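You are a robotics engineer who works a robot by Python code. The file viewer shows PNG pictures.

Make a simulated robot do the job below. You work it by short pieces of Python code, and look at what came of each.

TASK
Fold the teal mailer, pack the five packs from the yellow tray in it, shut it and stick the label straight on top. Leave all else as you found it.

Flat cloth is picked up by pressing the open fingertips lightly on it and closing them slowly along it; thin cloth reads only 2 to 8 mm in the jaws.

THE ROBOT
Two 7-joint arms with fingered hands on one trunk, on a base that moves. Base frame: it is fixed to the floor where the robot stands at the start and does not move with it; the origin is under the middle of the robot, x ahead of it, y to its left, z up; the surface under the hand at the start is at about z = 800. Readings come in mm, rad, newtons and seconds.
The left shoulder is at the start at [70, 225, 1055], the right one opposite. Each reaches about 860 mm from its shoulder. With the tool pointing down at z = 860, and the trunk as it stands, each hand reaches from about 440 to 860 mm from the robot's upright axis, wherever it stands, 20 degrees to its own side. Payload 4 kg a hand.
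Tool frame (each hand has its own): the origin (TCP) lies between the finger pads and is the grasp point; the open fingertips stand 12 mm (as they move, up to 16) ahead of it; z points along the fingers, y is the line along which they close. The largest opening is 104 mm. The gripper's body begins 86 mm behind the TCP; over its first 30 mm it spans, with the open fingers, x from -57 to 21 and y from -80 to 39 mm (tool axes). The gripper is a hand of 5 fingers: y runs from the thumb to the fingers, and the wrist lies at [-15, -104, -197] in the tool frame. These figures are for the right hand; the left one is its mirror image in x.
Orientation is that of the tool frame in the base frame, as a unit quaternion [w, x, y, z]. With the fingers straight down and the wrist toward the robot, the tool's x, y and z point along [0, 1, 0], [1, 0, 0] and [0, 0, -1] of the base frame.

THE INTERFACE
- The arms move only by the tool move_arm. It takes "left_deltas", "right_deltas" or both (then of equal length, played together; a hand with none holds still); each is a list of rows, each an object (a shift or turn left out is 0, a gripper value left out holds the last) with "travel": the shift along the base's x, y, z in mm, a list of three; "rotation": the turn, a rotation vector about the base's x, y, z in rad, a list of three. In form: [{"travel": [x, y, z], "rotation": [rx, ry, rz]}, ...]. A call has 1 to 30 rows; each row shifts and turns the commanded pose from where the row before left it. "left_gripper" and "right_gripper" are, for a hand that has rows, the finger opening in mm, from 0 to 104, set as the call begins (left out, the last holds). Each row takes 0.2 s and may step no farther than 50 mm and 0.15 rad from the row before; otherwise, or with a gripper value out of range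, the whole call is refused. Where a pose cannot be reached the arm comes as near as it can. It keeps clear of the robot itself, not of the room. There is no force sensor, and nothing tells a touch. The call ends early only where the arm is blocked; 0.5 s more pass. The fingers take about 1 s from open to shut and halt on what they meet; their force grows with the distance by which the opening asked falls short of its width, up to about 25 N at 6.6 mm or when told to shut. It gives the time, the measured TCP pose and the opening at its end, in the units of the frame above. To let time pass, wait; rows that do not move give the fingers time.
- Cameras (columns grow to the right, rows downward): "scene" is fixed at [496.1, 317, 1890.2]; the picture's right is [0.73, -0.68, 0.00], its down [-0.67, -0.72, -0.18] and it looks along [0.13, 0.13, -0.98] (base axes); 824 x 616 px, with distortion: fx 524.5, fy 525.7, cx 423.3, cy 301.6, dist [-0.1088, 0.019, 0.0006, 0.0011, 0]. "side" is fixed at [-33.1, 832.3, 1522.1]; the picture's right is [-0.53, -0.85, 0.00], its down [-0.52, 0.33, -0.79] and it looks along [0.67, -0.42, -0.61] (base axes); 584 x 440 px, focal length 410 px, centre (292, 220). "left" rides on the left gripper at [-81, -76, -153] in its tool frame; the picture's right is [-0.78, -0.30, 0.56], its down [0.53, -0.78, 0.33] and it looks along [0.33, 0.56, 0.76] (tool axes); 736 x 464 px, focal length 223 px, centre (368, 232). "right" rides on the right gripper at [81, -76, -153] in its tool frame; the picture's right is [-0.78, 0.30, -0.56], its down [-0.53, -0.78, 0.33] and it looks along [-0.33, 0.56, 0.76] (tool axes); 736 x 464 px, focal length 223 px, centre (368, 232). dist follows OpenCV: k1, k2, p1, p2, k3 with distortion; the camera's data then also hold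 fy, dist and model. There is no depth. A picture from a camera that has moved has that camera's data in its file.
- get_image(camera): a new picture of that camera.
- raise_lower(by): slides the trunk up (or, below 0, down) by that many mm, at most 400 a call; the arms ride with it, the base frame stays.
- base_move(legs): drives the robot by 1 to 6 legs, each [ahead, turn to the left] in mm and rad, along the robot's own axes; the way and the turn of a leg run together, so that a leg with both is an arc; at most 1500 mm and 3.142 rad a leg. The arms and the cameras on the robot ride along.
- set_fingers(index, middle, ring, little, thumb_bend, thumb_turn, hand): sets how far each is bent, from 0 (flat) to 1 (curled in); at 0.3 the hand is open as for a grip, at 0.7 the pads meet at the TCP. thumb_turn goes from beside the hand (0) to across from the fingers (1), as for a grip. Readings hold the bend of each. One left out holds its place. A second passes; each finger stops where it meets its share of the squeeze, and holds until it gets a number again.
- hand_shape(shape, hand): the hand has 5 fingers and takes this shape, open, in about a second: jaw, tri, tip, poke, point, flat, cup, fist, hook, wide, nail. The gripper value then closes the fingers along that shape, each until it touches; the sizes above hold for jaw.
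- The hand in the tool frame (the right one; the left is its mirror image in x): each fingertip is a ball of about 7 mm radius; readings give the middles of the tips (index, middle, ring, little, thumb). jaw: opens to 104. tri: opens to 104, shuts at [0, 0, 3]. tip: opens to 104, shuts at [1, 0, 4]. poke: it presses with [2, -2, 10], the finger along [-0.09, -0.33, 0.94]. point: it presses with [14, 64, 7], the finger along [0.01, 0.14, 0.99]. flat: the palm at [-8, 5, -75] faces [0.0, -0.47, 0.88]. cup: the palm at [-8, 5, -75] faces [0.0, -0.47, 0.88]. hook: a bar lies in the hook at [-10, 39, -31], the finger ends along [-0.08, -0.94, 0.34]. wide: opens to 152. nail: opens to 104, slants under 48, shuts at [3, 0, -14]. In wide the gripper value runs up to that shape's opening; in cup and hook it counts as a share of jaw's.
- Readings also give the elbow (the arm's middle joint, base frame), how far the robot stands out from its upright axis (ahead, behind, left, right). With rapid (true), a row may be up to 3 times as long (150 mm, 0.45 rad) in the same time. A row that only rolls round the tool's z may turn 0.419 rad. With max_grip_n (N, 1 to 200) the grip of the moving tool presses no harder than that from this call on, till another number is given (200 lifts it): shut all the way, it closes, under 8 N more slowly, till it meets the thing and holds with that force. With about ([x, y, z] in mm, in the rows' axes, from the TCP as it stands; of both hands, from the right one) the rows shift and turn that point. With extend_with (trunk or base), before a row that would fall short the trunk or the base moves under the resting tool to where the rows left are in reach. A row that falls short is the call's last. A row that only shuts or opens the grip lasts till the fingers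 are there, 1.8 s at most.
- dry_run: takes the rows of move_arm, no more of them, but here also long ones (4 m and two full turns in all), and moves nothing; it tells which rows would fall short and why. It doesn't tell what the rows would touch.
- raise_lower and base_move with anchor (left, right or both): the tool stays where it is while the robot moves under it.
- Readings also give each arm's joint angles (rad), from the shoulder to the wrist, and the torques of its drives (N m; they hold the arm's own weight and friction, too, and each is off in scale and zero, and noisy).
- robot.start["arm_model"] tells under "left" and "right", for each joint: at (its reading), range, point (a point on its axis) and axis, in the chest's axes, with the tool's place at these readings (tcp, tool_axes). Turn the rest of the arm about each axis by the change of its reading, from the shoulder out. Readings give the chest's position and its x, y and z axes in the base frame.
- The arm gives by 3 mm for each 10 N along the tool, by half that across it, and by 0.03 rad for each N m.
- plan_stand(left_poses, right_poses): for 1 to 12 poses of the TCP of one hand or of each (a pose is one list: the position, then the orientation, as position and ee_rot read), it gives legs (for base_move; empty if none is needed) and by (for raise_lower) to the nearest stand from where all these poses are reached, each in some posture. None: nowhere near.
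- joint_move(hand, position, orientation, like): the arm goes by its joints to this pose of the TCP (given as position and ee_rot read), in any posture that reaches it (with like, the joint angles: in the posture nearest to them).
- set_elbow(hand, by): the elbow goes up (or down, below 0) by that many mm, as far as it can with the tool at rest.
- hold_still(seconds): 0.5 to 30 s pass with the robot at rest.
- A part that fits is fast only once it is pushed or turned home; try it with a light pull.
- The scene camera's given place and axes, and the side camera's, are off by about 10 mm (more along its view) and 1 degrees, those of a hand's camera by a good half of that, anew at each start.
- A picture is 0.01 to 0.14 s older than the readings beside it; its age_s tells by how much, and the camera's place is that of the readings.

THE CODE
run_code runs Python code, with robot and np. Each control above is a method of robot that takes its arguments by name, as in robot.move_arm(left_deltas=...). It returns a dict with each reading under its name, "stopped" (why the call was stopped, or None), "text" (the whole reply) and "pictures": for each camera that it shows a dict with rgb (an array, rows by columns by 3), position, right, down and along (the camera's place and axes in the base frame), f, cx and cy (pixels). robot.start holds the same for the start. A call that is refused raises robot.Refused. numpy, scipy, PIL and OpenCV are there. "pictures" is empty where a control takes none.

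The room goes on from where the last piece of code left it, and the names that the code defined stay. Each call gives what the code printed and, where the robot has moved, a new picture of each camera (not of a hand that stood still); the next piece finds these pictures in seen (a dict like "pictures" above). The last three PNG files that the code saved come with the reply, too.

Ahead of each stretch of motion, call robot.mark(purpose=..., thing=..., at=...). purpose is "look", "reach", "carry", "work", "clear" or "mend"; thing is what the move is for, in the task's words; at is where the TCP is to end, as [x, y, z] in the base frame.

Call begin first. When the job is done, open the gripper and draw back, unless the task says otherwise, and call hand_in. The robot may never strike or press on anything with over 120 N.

Request:
begin()

```text
The code runs in /workdir/runs/start0.
time: 0.0
left_position: [294.7, 445.2, 945.9]
left_ee_rot: [0.0, 0.707, 0.707, 0.0]
left_gripper_width: 103.7
left_shape: jaw
left_bend: [0.3, 0.3, 0.3, 0.3, 0.3, 0.97]
left_fingertips: [[-6.1, 57.7, 3.5], [10.8, 57.8, 4.5], [28.3, 59.6, -0.8], [42.3, 56.9, -18.7], [0.4, -59.5, 2.0]]
left_joint angles: [-0.375, 0.967, 1.248, 2.368, 1.456, -1.885, 0.225]
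left_joint torques: [1.65, 11.31, 4.39, -0.05, -0.28, 0.63, -0.06]
left_elbow: [12.8, 506.8, 893.0]
right_position: [506.5, 52.3, 1023.3]
right_ee_rot: [-0.001, 0.707, 0.708, 0.0]
right_gripper_width: 103.7
right_shape: jaw
right_bend: [0.3, 0.3, 0.3, 0.3, 0.3, 0.97]
right_fingertips: [[5.9, 58.3, 2.8], [-10.5, 59.0, 4.4], [-27.5, 59.1, -0.4], [-42.9, 56.9, -18.8], [-0.1, -58.8, 1.6]]
right_joint angles: [1.862, 0.182, -1.381, 1.695, -1.906, 1.73, -1.689]
right_joint torques: [13.92, 1.31, 9.29, 0.2, -0.84, -0.32, 0.09]
right_elbow: [382.3, -265.5, 1151.8]
trunk travel left (down, up): [-550.0, 390.0]
robot x, y, heading: [-1.2, -1.5, -0.001]
stands out: [582.0, 270.0, 576.0, 324.0]
chest position: [-0.2, 0.2, 1054.7]
chest axes: [[1.0, 0.0, -0.0001], [0.0, 1.0, -0.0002], [0.0001, 0.0002, 1.0]]
at 0 s; pictures: scene, right, left, side
```

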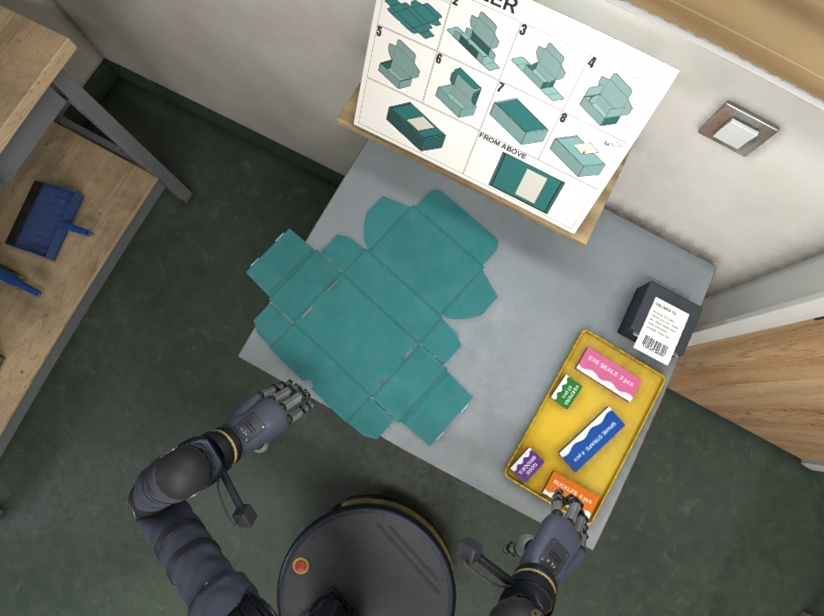

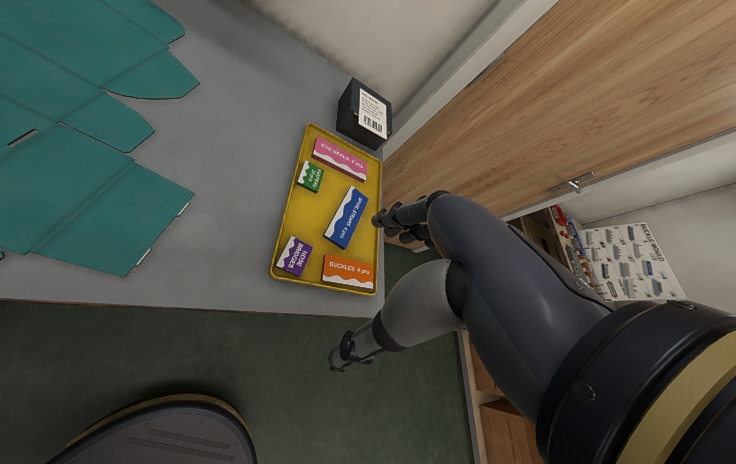

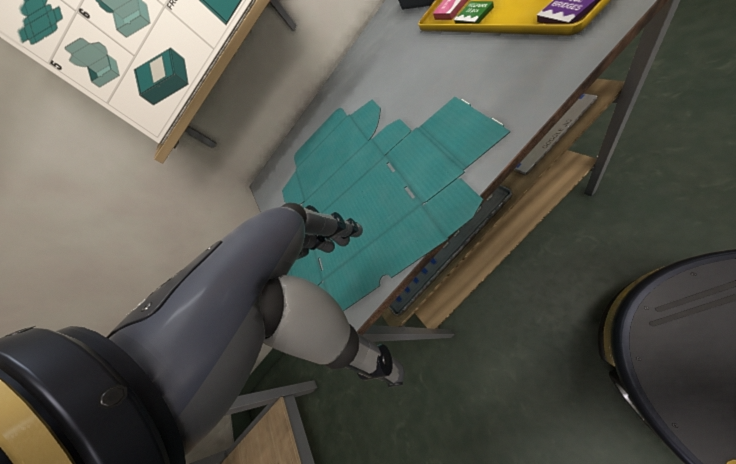

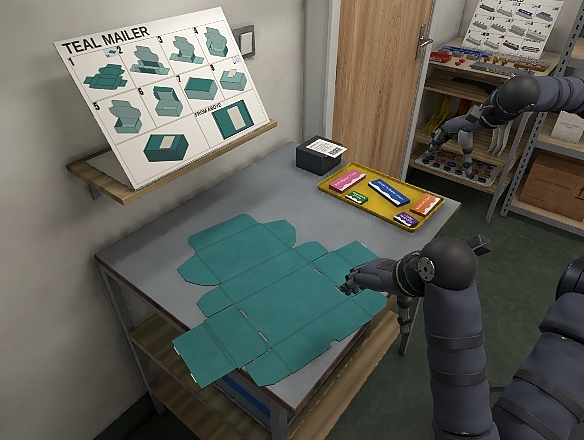

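```python
import numpy as np, cv2, json, os
from PIL import Image
print(os.getcwd())
S=robot.start
print(S.keys())
for k,v in S['pictures'].items():
    print(k,{a:(b if a!='rgb' else b.shape) for a,b in v.items()})
print(json.dumps(S['arm_model'],default=lambda x:np.array(x).tolist()))
def crop(p,x0,y0,x1,y1,s,name):
    im=Image.fromarray(np.asarray(p['rgb']).astype(np.uint8)).crop((x0,y0,x1,y1))
    im=im.resize((int(im.width*s),int(im.height*s)),Image.LANCZOS); im.save(name)
P=S['pictures']
crop(P['scene'],330,0,700,250,4,'a.png')
crop(P['side'],40,0,290,200,5,'b.png')
crop(P['scene'],230,170,530,460,4,'c.png')
```

```text
/workdir/runs/start0
dict_keys(['stopped', 'text', 'time', 'left_position', 'left_ee_rot', 'left_gripper_width', 'left_shape', 'left_bend', 'left_fingertips', 'left_joint angles', 'left_joint torques', 'left_elbow', 'right_position', 'right_ee_rot', 'right_gripper_width', 'right_shape', 'right_bend', 'right_fingertips', 'right_joint angles', 'right_joint torques', 'right_elbow', 'trunk travel left (down, up)', 'robot x, y, heading', 'stands out', 'chest position', 'chest axes', 'pictures', 'arm_model'])
scene {'position': array([ 496.1,  317. , 1890.2]), 'right': array([ 0.7329, -0.6804,  0.    ]), 'down': array([-0.6688, -0.7203, -0.1841]), 'along': array([ 0.1252,  0.1349, -0.9829]), 'f': 524.5, 'cx': 423.3, 'cy': 301.6, 'fy': 525.7, 'dist': array([-0.1088,  0.019 ,  0.0006,  0.0011,  0.    ]), 'model': 'radial', 'age_s': 0.042, 'rgb': (616, 824, 3)}
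right {'position': array([ 430.9,  132.9, 1175.6]), 'right': array([ 0.2952, -0.7768,  0.5564]), 'down': array([-0.7777, -0.5335, -0.3323]), 'along': array([ 0.5549, -0.3345, -0.7616]), 'f': 222.9, 'cx': 368.0, 'cy': 232.0, 'age_s': 0.046, 'rgb': (464, 736, 3)}
left {'position': array([ 219.6,  364.2, 1098.8]), 'right': array([-0.2961, -0.7764, -0.5564]), 'down': array([-0.7775,  0.5343, -0.3319]), 'along': array([ 0.5549,  0.3342, -0.7618]), 'f': 222.9, 'cx': 368.0, 'cy': 232.0, 'age_s': 0.048, 'rgb': (464, 736, 3)}
side {'position': array([ -33.1,  832.3, 1522.1]), 'right': array([-0.5313, -0.8472,  0.    ]), 'down': array([-0.5193,  0.3257, -0.7901]), 'along': array([ 0.6693, -0.4198, -0.613 ]), 'f': 409.6, 'cx': 292.0, 'cy': 220.0, 'age_s': 0.034, 'rgb': (440, 584, 3)}
{"left": {"at": [-0.37455, 0.96639, 1.24774, 2.36859, 1.45595, -1.88478, 0.22567], "range": [[-1.15192, 2.96706], [-0.40143, 2.56563], [-2.56563, 2.56563], [0.03491, 2.51327], [-2.86234, 2.86234], [-2.00713, 2.00713], [-3.00197, 3.00197]], "point": [[69.9, 154.8, 0.1], [69.9, 224.8, 0.1], [49.3, 306.3, -52.2], [12.9, 507.1, -162.2], [73.3, 505.2, -81.0], [190.2, 460.4, 88.6], [223.3, 460.4, 44.7]], "axis": [[0.0, -1.0, -0.0002], [0.9307, 0.0001, -0.3657], [0.2078, -0.823, 0.5287], [0.787, -0.1803, -0.59], [-0.5544, 0.2129, -0.8046], [-0.1787, -0.9746, -0.1347], [-0.6019, 0.0, 0.7986]], "slides": [false, false, false, false, false, false, false], "tcp": [294.7, 445.4, -108.6], "tool_axes": [[0.0, 1.0, 0.0], [1.0, 0.0, 0.0001], [0.0001, 0.0, -1.0]]}, "right": {"at": [1.86192, 0.18221, -1.38003, 1.69506, -1.9052, 1.7291, -1.68896], "range": [[-1.15192, 2.96706], [-0.40143, 2.56563], [-2.56563, 2.56563], [0.03491, 2.51327], [-2.86234, 2.86234], [-2.00713, 2.00713], [-3.00197, 3.00197]], "point": [[69.9, -155.2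, 0.0], [69.9, -225.2, 0.0], [163.1, -243.2, 28.0], [383.1, -265.7, 97.9], [401.9, -169.7, 123.5], [401.5, 37.1, 164.9], [434.6, 37.0, 120.9]], "axis": [[0.0, -1.0, -0.0002], [0.2872, 0.0002, -0.9579], [0.942, -0.1813, 0.2824], [-0.3149, -0.1866, 0.9306], [-0.0016, 0.9806, 0.1961], [-0.7932, 0.1182, -0.5973], [0.6016, -0.0001, -0.7988]], "slides": [false, false, false, false, false, false, false], "tcp": [505.9, 52.1, -32.4], "tool_axes": [[0.0003, 1.0, 0.0002], [1.0, -0.0003, -0.0003], [-0.0003, 0.0002, -1.0]]}}
at 0 s; pictures: a.png, b.png, c.png
```

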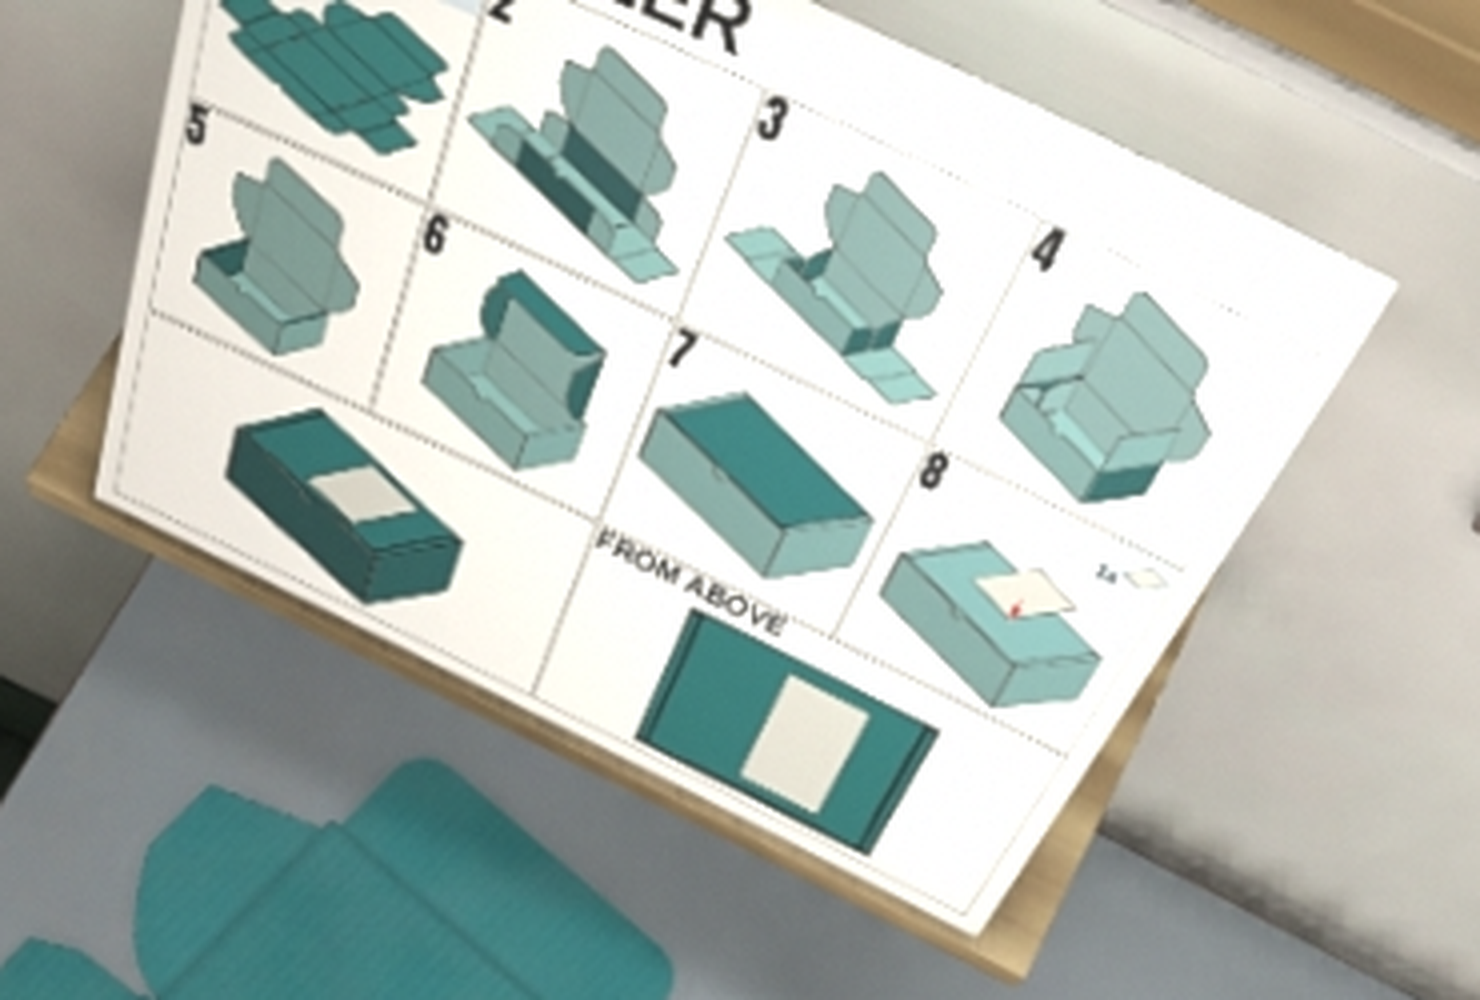

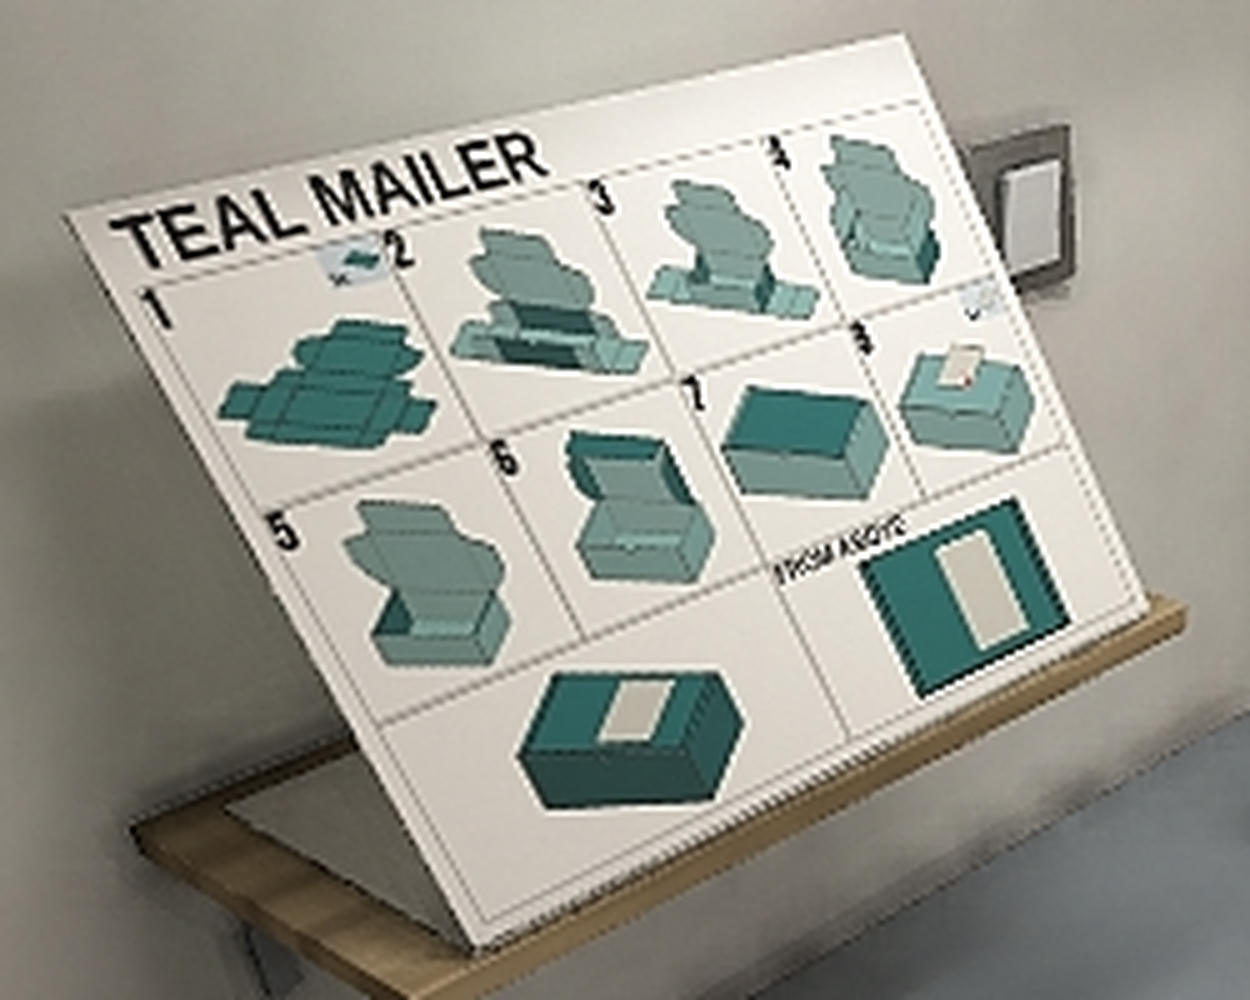

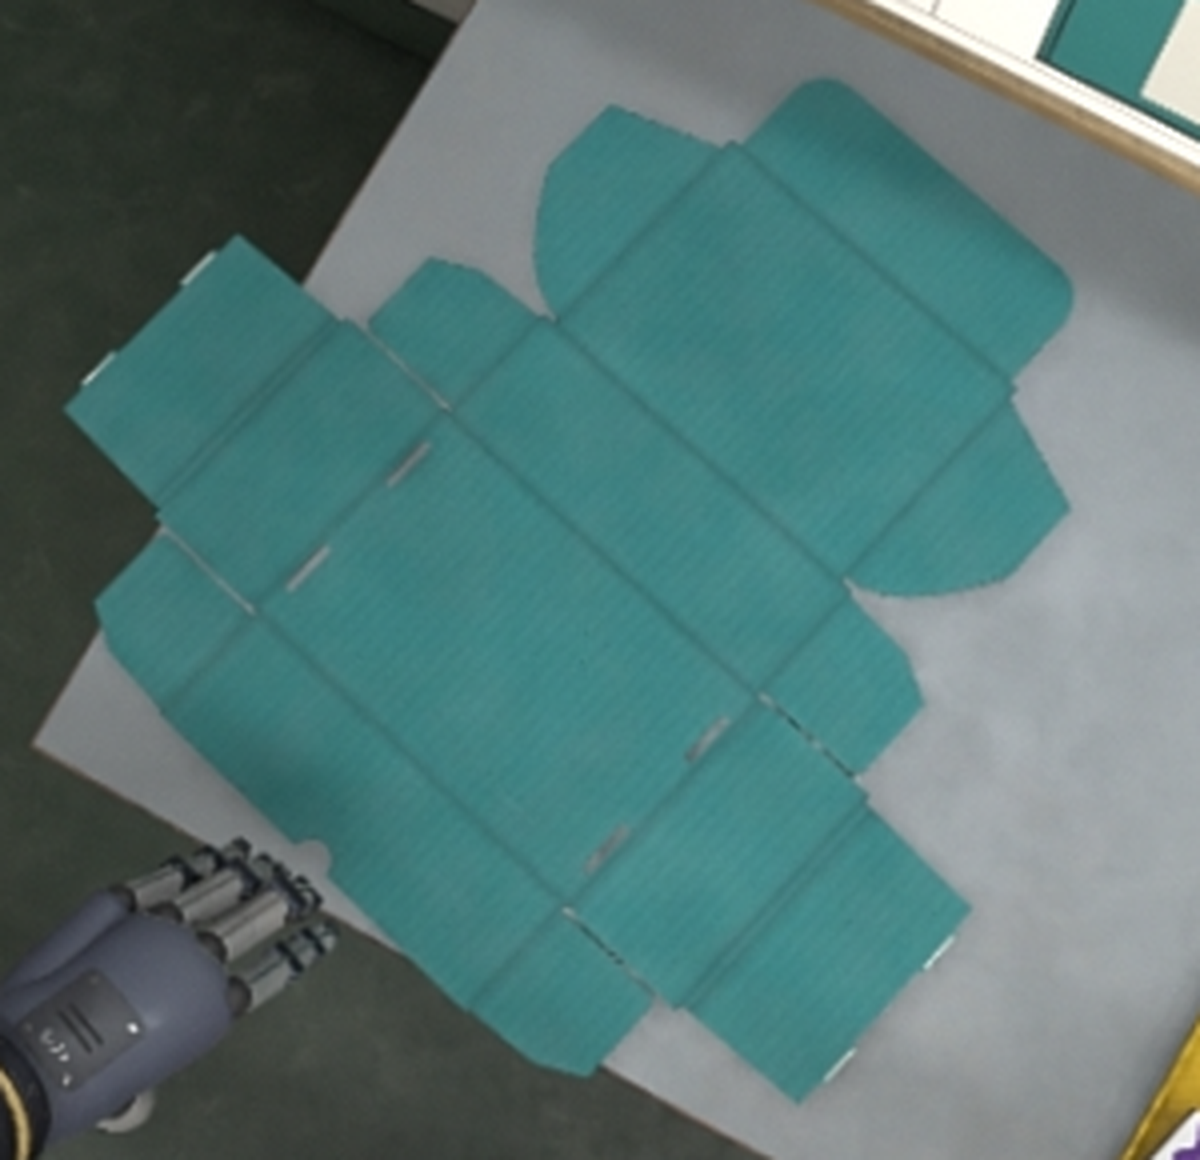

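```python
import numpy as np, cv2
from PIL import Image, ImageDraw
from scipy.spatial.transform import Rotation as Rot
def camR(p): 
    R=np.array([p['right'],p['down'],p['along']],float)
    u,s,vt=np.linalg.svd(R); return u@vt
def proj(p,X):
    X=np.asarray(X,float); sh=X.shape[:-1]; X=X.reshape(-1,3)
    c=(X-np.array(p['position']))@camR(p).T
    x=c[:,0]/c[:,2]; y=c[:,1]/c[:,2]
    if 'dist' in p:
        k1,k2,p1,p2,k3=p['dist']; r2=x*x+y*y; d=1+k1*r2+k2*r2**2+k3*r2**3
        x,y=x*d+2*p1*x*y+p2*(r2+2*x*x), y*d+p1*(r2+2*y*y)+2*p2*x*y
    uv=np.stack([p['f']*x+p['cx'],p.get('fy',p['f'])*y+p['cy']],-1)
    uv[c[:,2]<=1]=-1e4
    return uv.reshape(sh+(2,))
def ray(p,uv):
    K=np.array([[p['f'],0,p['cx']],[0,p.get('fy',p['f']),p['cy']],[0,0,1]])
    n=cv2.undistortPointsIter(np.array(uv,float).reshape(-1,1,2),K,np.array(p.get('dist',np.zeros(5)),float),None,None,(3,50,1e-9)).reshape(-1,2)
    d=np.c_[n,np.ones(len(n))]@camR(p)
    return d/np.linalg.norm(d,axis=1)[:,None]
def onz(p,uv,z):
    d=ray(p,uv); o=np.array(p['position']); return o+d*((z-o[2])/d[:,2])[:,None]
def ortho(p,z,x0,x1,y0,y1,s=1.5,name=None,grid=50):
    # picture: up=+x, left=+y
    xs=np.arange(x1,x0,-1/s); ys=np.arange(y1,y0,-1/s)
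    Y,X=np.meshgrid(ys,xs)
    uv=proj(p,np.stack([X,Y,np.full_like(X,z)],-1)).astype(np.float32)
    im=cv2.remap(np.asarray(p['rgb']).astype(np.uint8),uv[...,0],uv[...,1],cv2.INTER_CUBIC)
    if grid:
        for x in range(int(np.ceil(x0/grid)*grid),int(x1),grid):
            r=int((x1-x)*s); cv2.line(im,(0,r),(12,r),(255,255,0),1); cv2.putText(im,str(x),(14,r+4),0,0.4,(255,255,0),1)
            for y in range(int(np.ceil(y0/grid)*grid),int(y1),grid):
                cv2.circle(im,(int((y1-y)*s),r),1,(255,0,0),-1)
        for y in range(int(np.ceil(y0/grid)*grid),int(y1),grid):
            c=int((y1-y)*s); cv2.putText(im,str(y),(c-12,12),0,0.4,(255,255,0),1)
    if name: Image.fromarray(im).save(name)
    return im
ortho(P['scene'],800,200,1100,-200,900,1.3,'a.png')
ortho(P['side'],800,200,1100,-200,900,1.3,'b.png')
ortho(P['right'],800,200,1100,-200,900,1.3,'c.png')
```

```text
at 0 s; pictures: a.png, b.png, c.png
```

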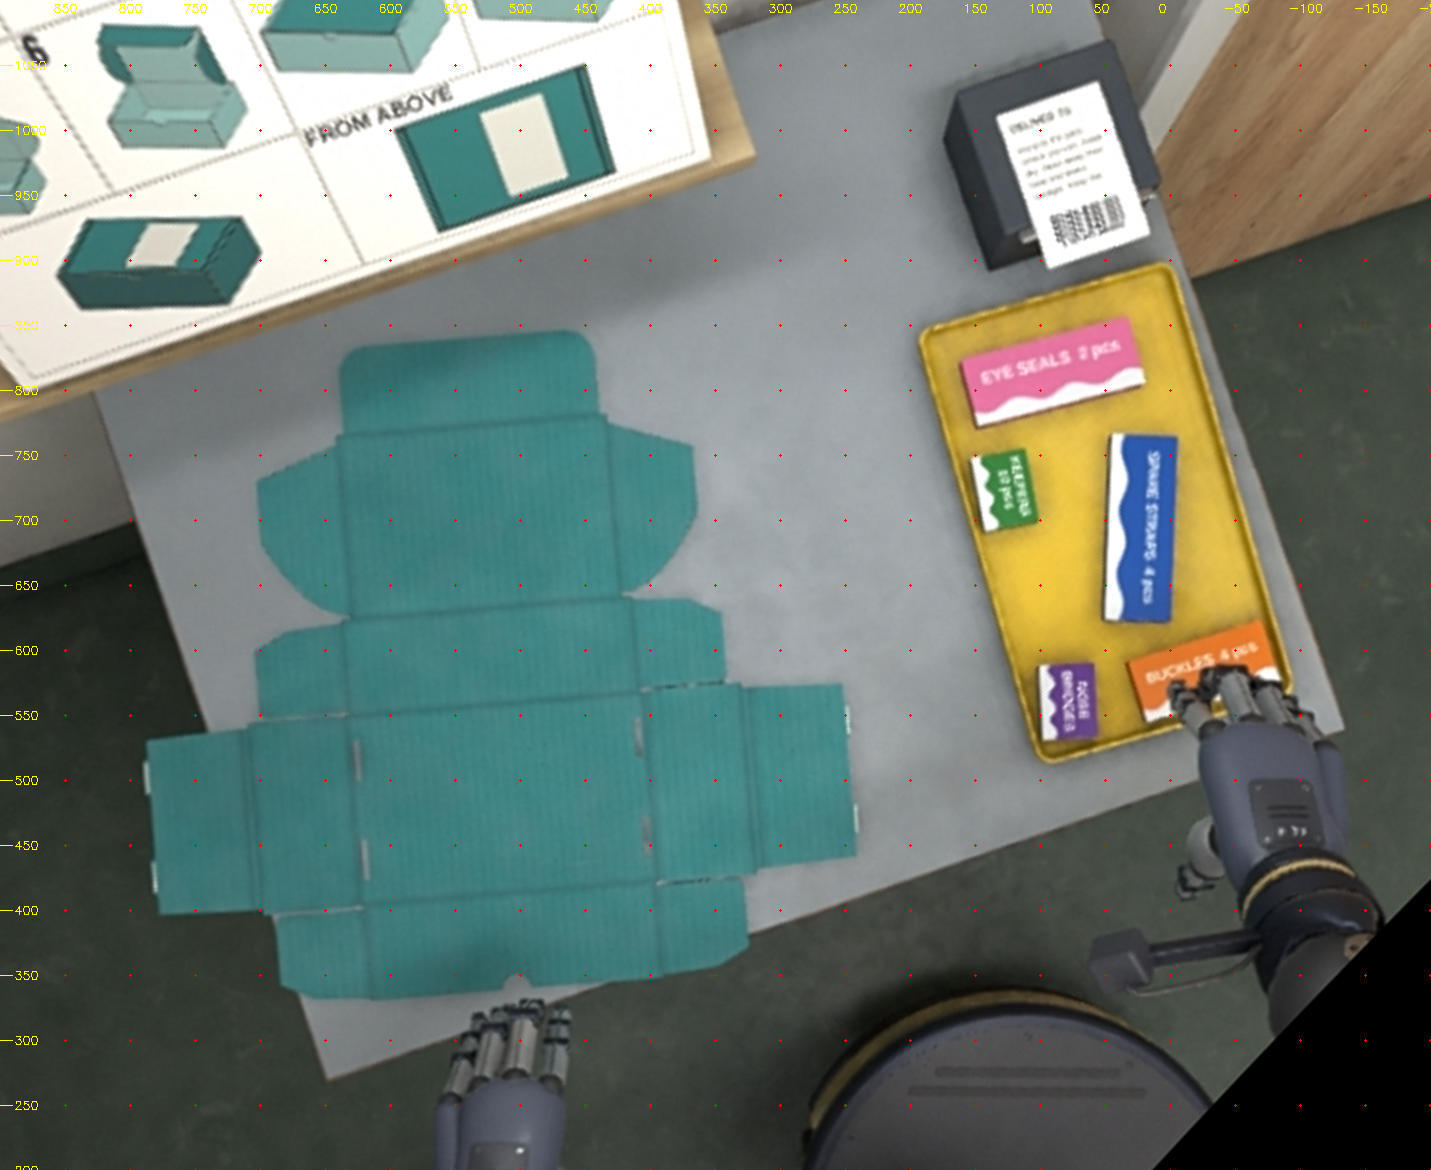

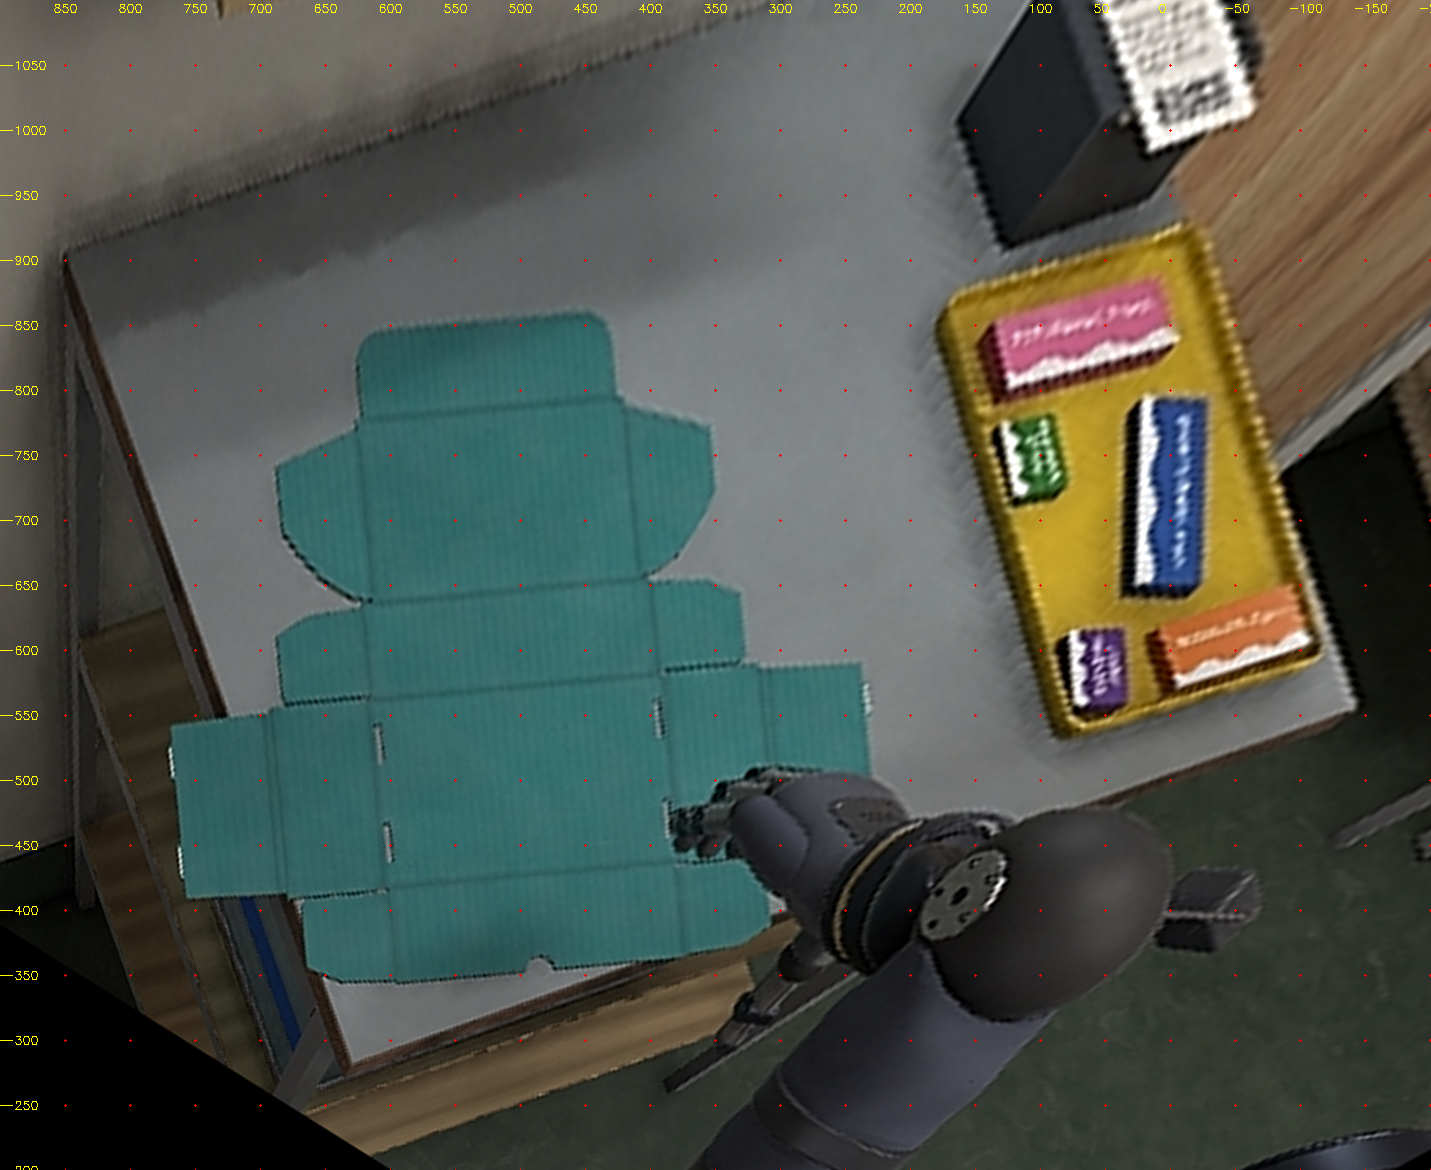

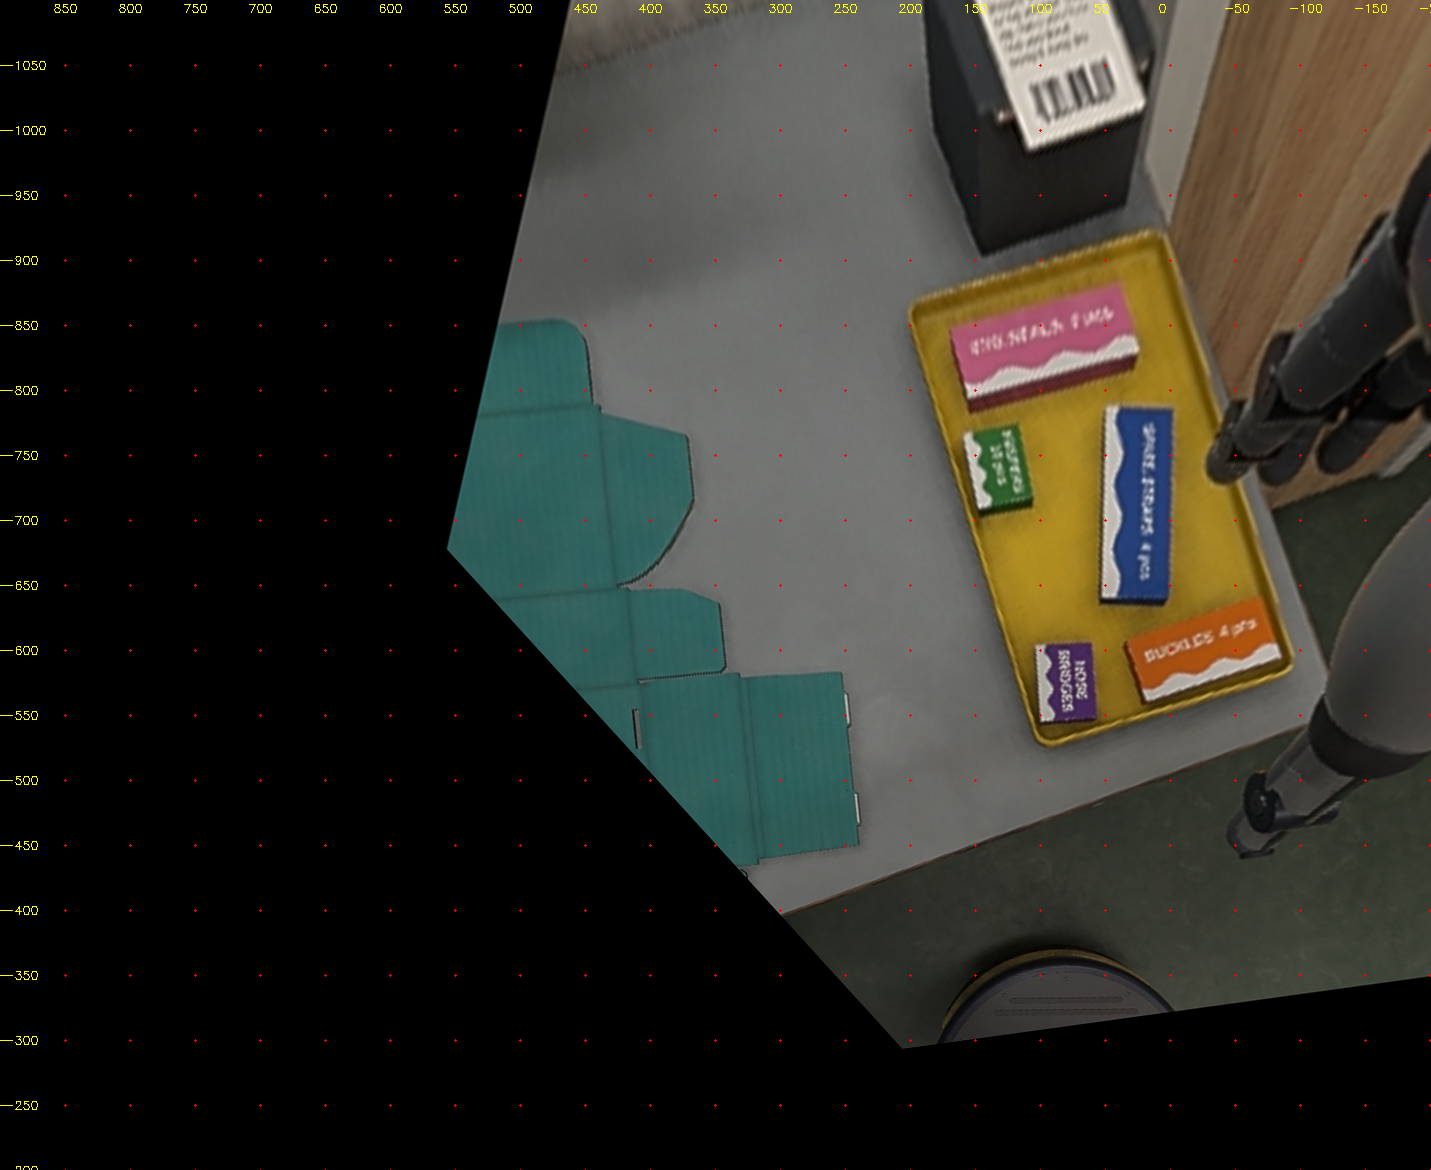

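```python
crop(P['left'],260,80,530,330,5,'a.png')
crop(P['right'],0,0,230,290,4.5,'b.png')
crop(P['side'],160,200,420,400,5.5,'c.png')
print([m for m in dir(robot) if not m.startswith('_')])
```

```text
['Refused', 'start']
at 0 s; pictures: a.png, b.png, c.png
```

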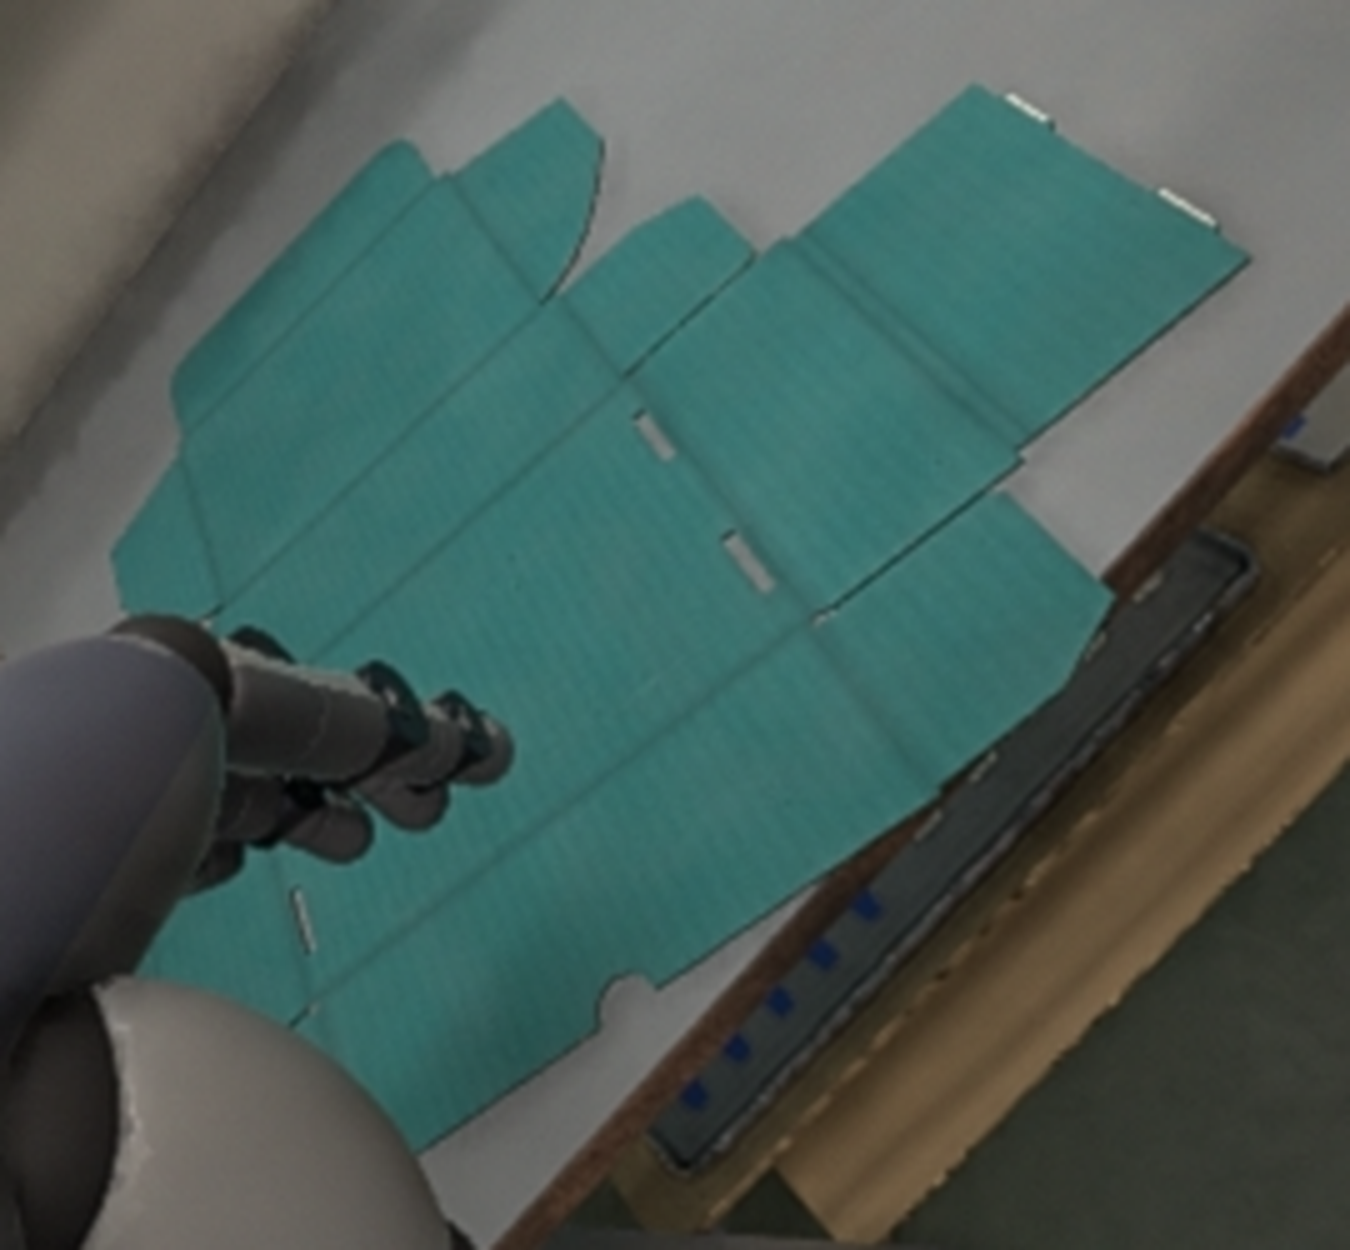

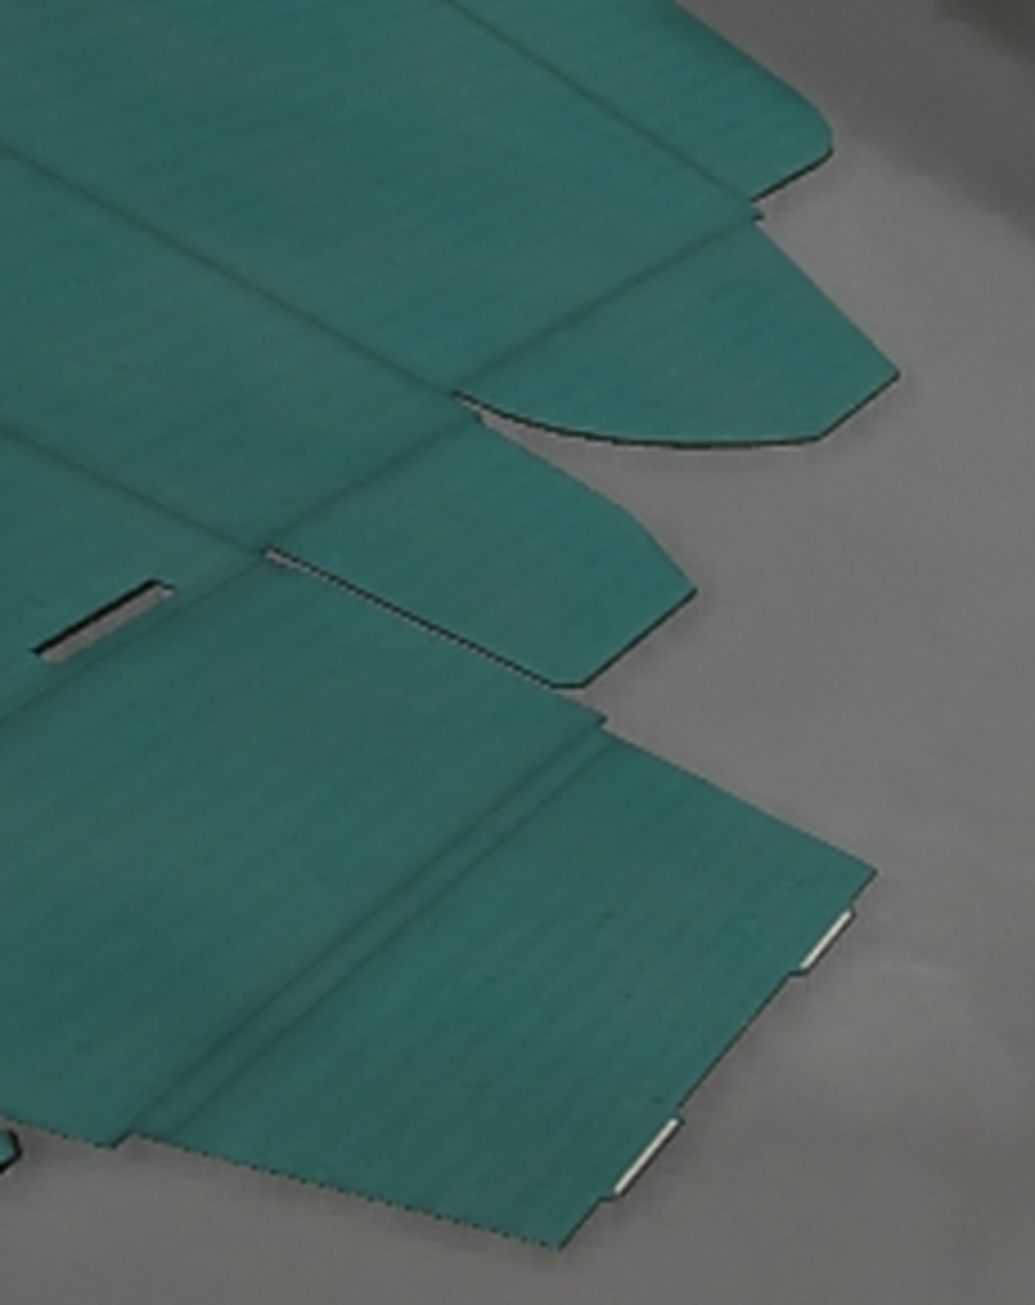

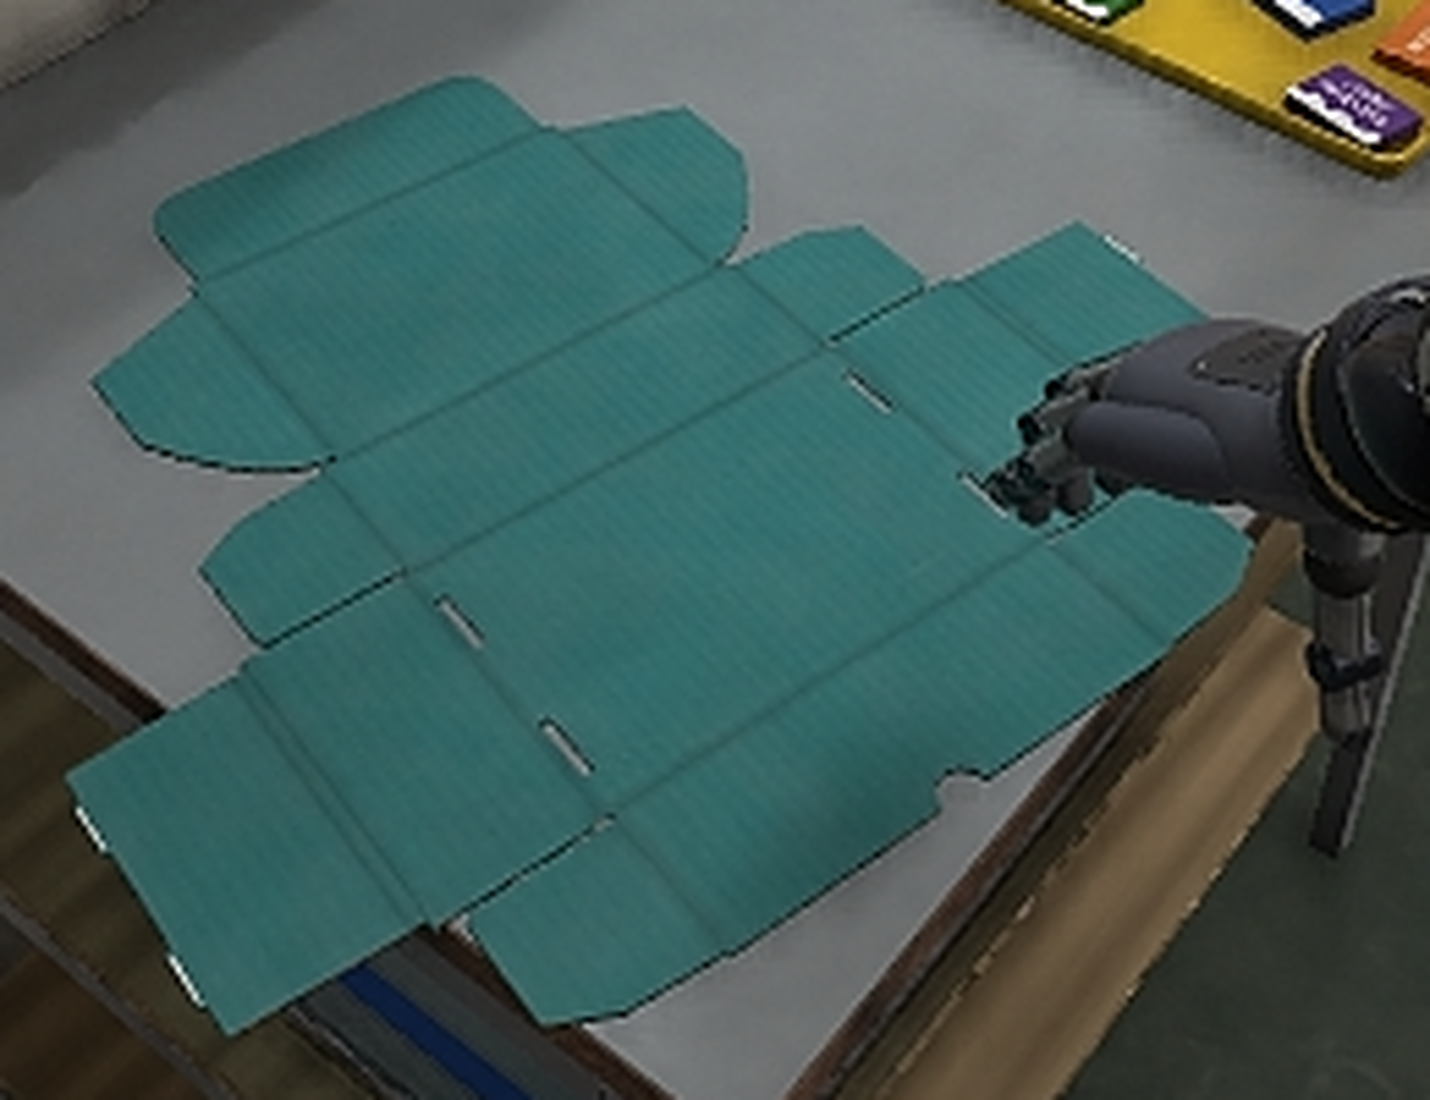

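```python
def qR(q): return Rot.from_quat([q[1],q[2],q[3],q[0]]).as_matrix()
def tips(r,h): return np.array(r[h+'_position'])+np.array(r[h+'_fingertips'])@qR(r[h+'_ee_rot']).T
def view(p,x0,y0,x1,y1,s,name=None,pts=(),lines=(),balls=(),ticks=True):
    im=Image.fromarray(np.asarray(p['rgb']).astype(np.uint8)).crop((x0,y0,x1,y1))
    im=im.resize((int(im.width*s),int(im.height*s)),Image.BICUBIC); d=ImageDraw.Draw(im)
    T=lambda X:(proj(p,X)-[x0,y0])*s
    for X in pts:
        u,v=T(X); d.ellipse([u-2,v-2,u+2,v+2],fill=(255,0,0))
    for X in balls:
        u,v=T(X); r=7*p['f']*s/max(1,(np.array(X)-p['position'])@np.array(p['along'])); d.ellipse([u-r,v-r,u+r,v+r],outline=(255,0,0))
    for L in lines:
        L=np.array(L,float); Q=np.concatenate([np.linspace(a,b,6) for a,b in zip(L[:-1],L[1:])]); U=T(Q)
        if np.abs(U).max()<9000: d.line([tuple(x) for x in U],fill=(255,60,60),width=1)
    if name: im.save(name)
    return im
def sheet(ims,name,cols=2):
    w=max(i.width for i in ims); h=max(i.height for i in ims); rows=(len(ims)+cols-1)//cols
    o=Image.new('RGB',(w*cols,h*rows))
    for k,i in enumerate(ims): o.paste(i,((k%cols)*w,(k//cols)*h))
    o.save(name)
B=np.r_[tips(S,'left'),tips(S,'right')]
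sheet([view(P['scene'],220,370,320,470,7,balls=B),view(P['scene'],495,475,595,575,7,balls=B),view(P['side'],325,255,425,355,7,balls=B),view(P['side'],410,100,510,200,7,balls=B)],'a.png')
sheet([view(P['left'],290,190,430,400,5,balls=B),view(P['right'],310,180,450,390,5,balls=B)],'b.png')
sheet([view(P['scene'],490,260,730,560,3.5),view(P['right'],250,60,410,330,4)],'c.png')
```

```text
at 0 s; pictures: a.png, b.png, c.png
```

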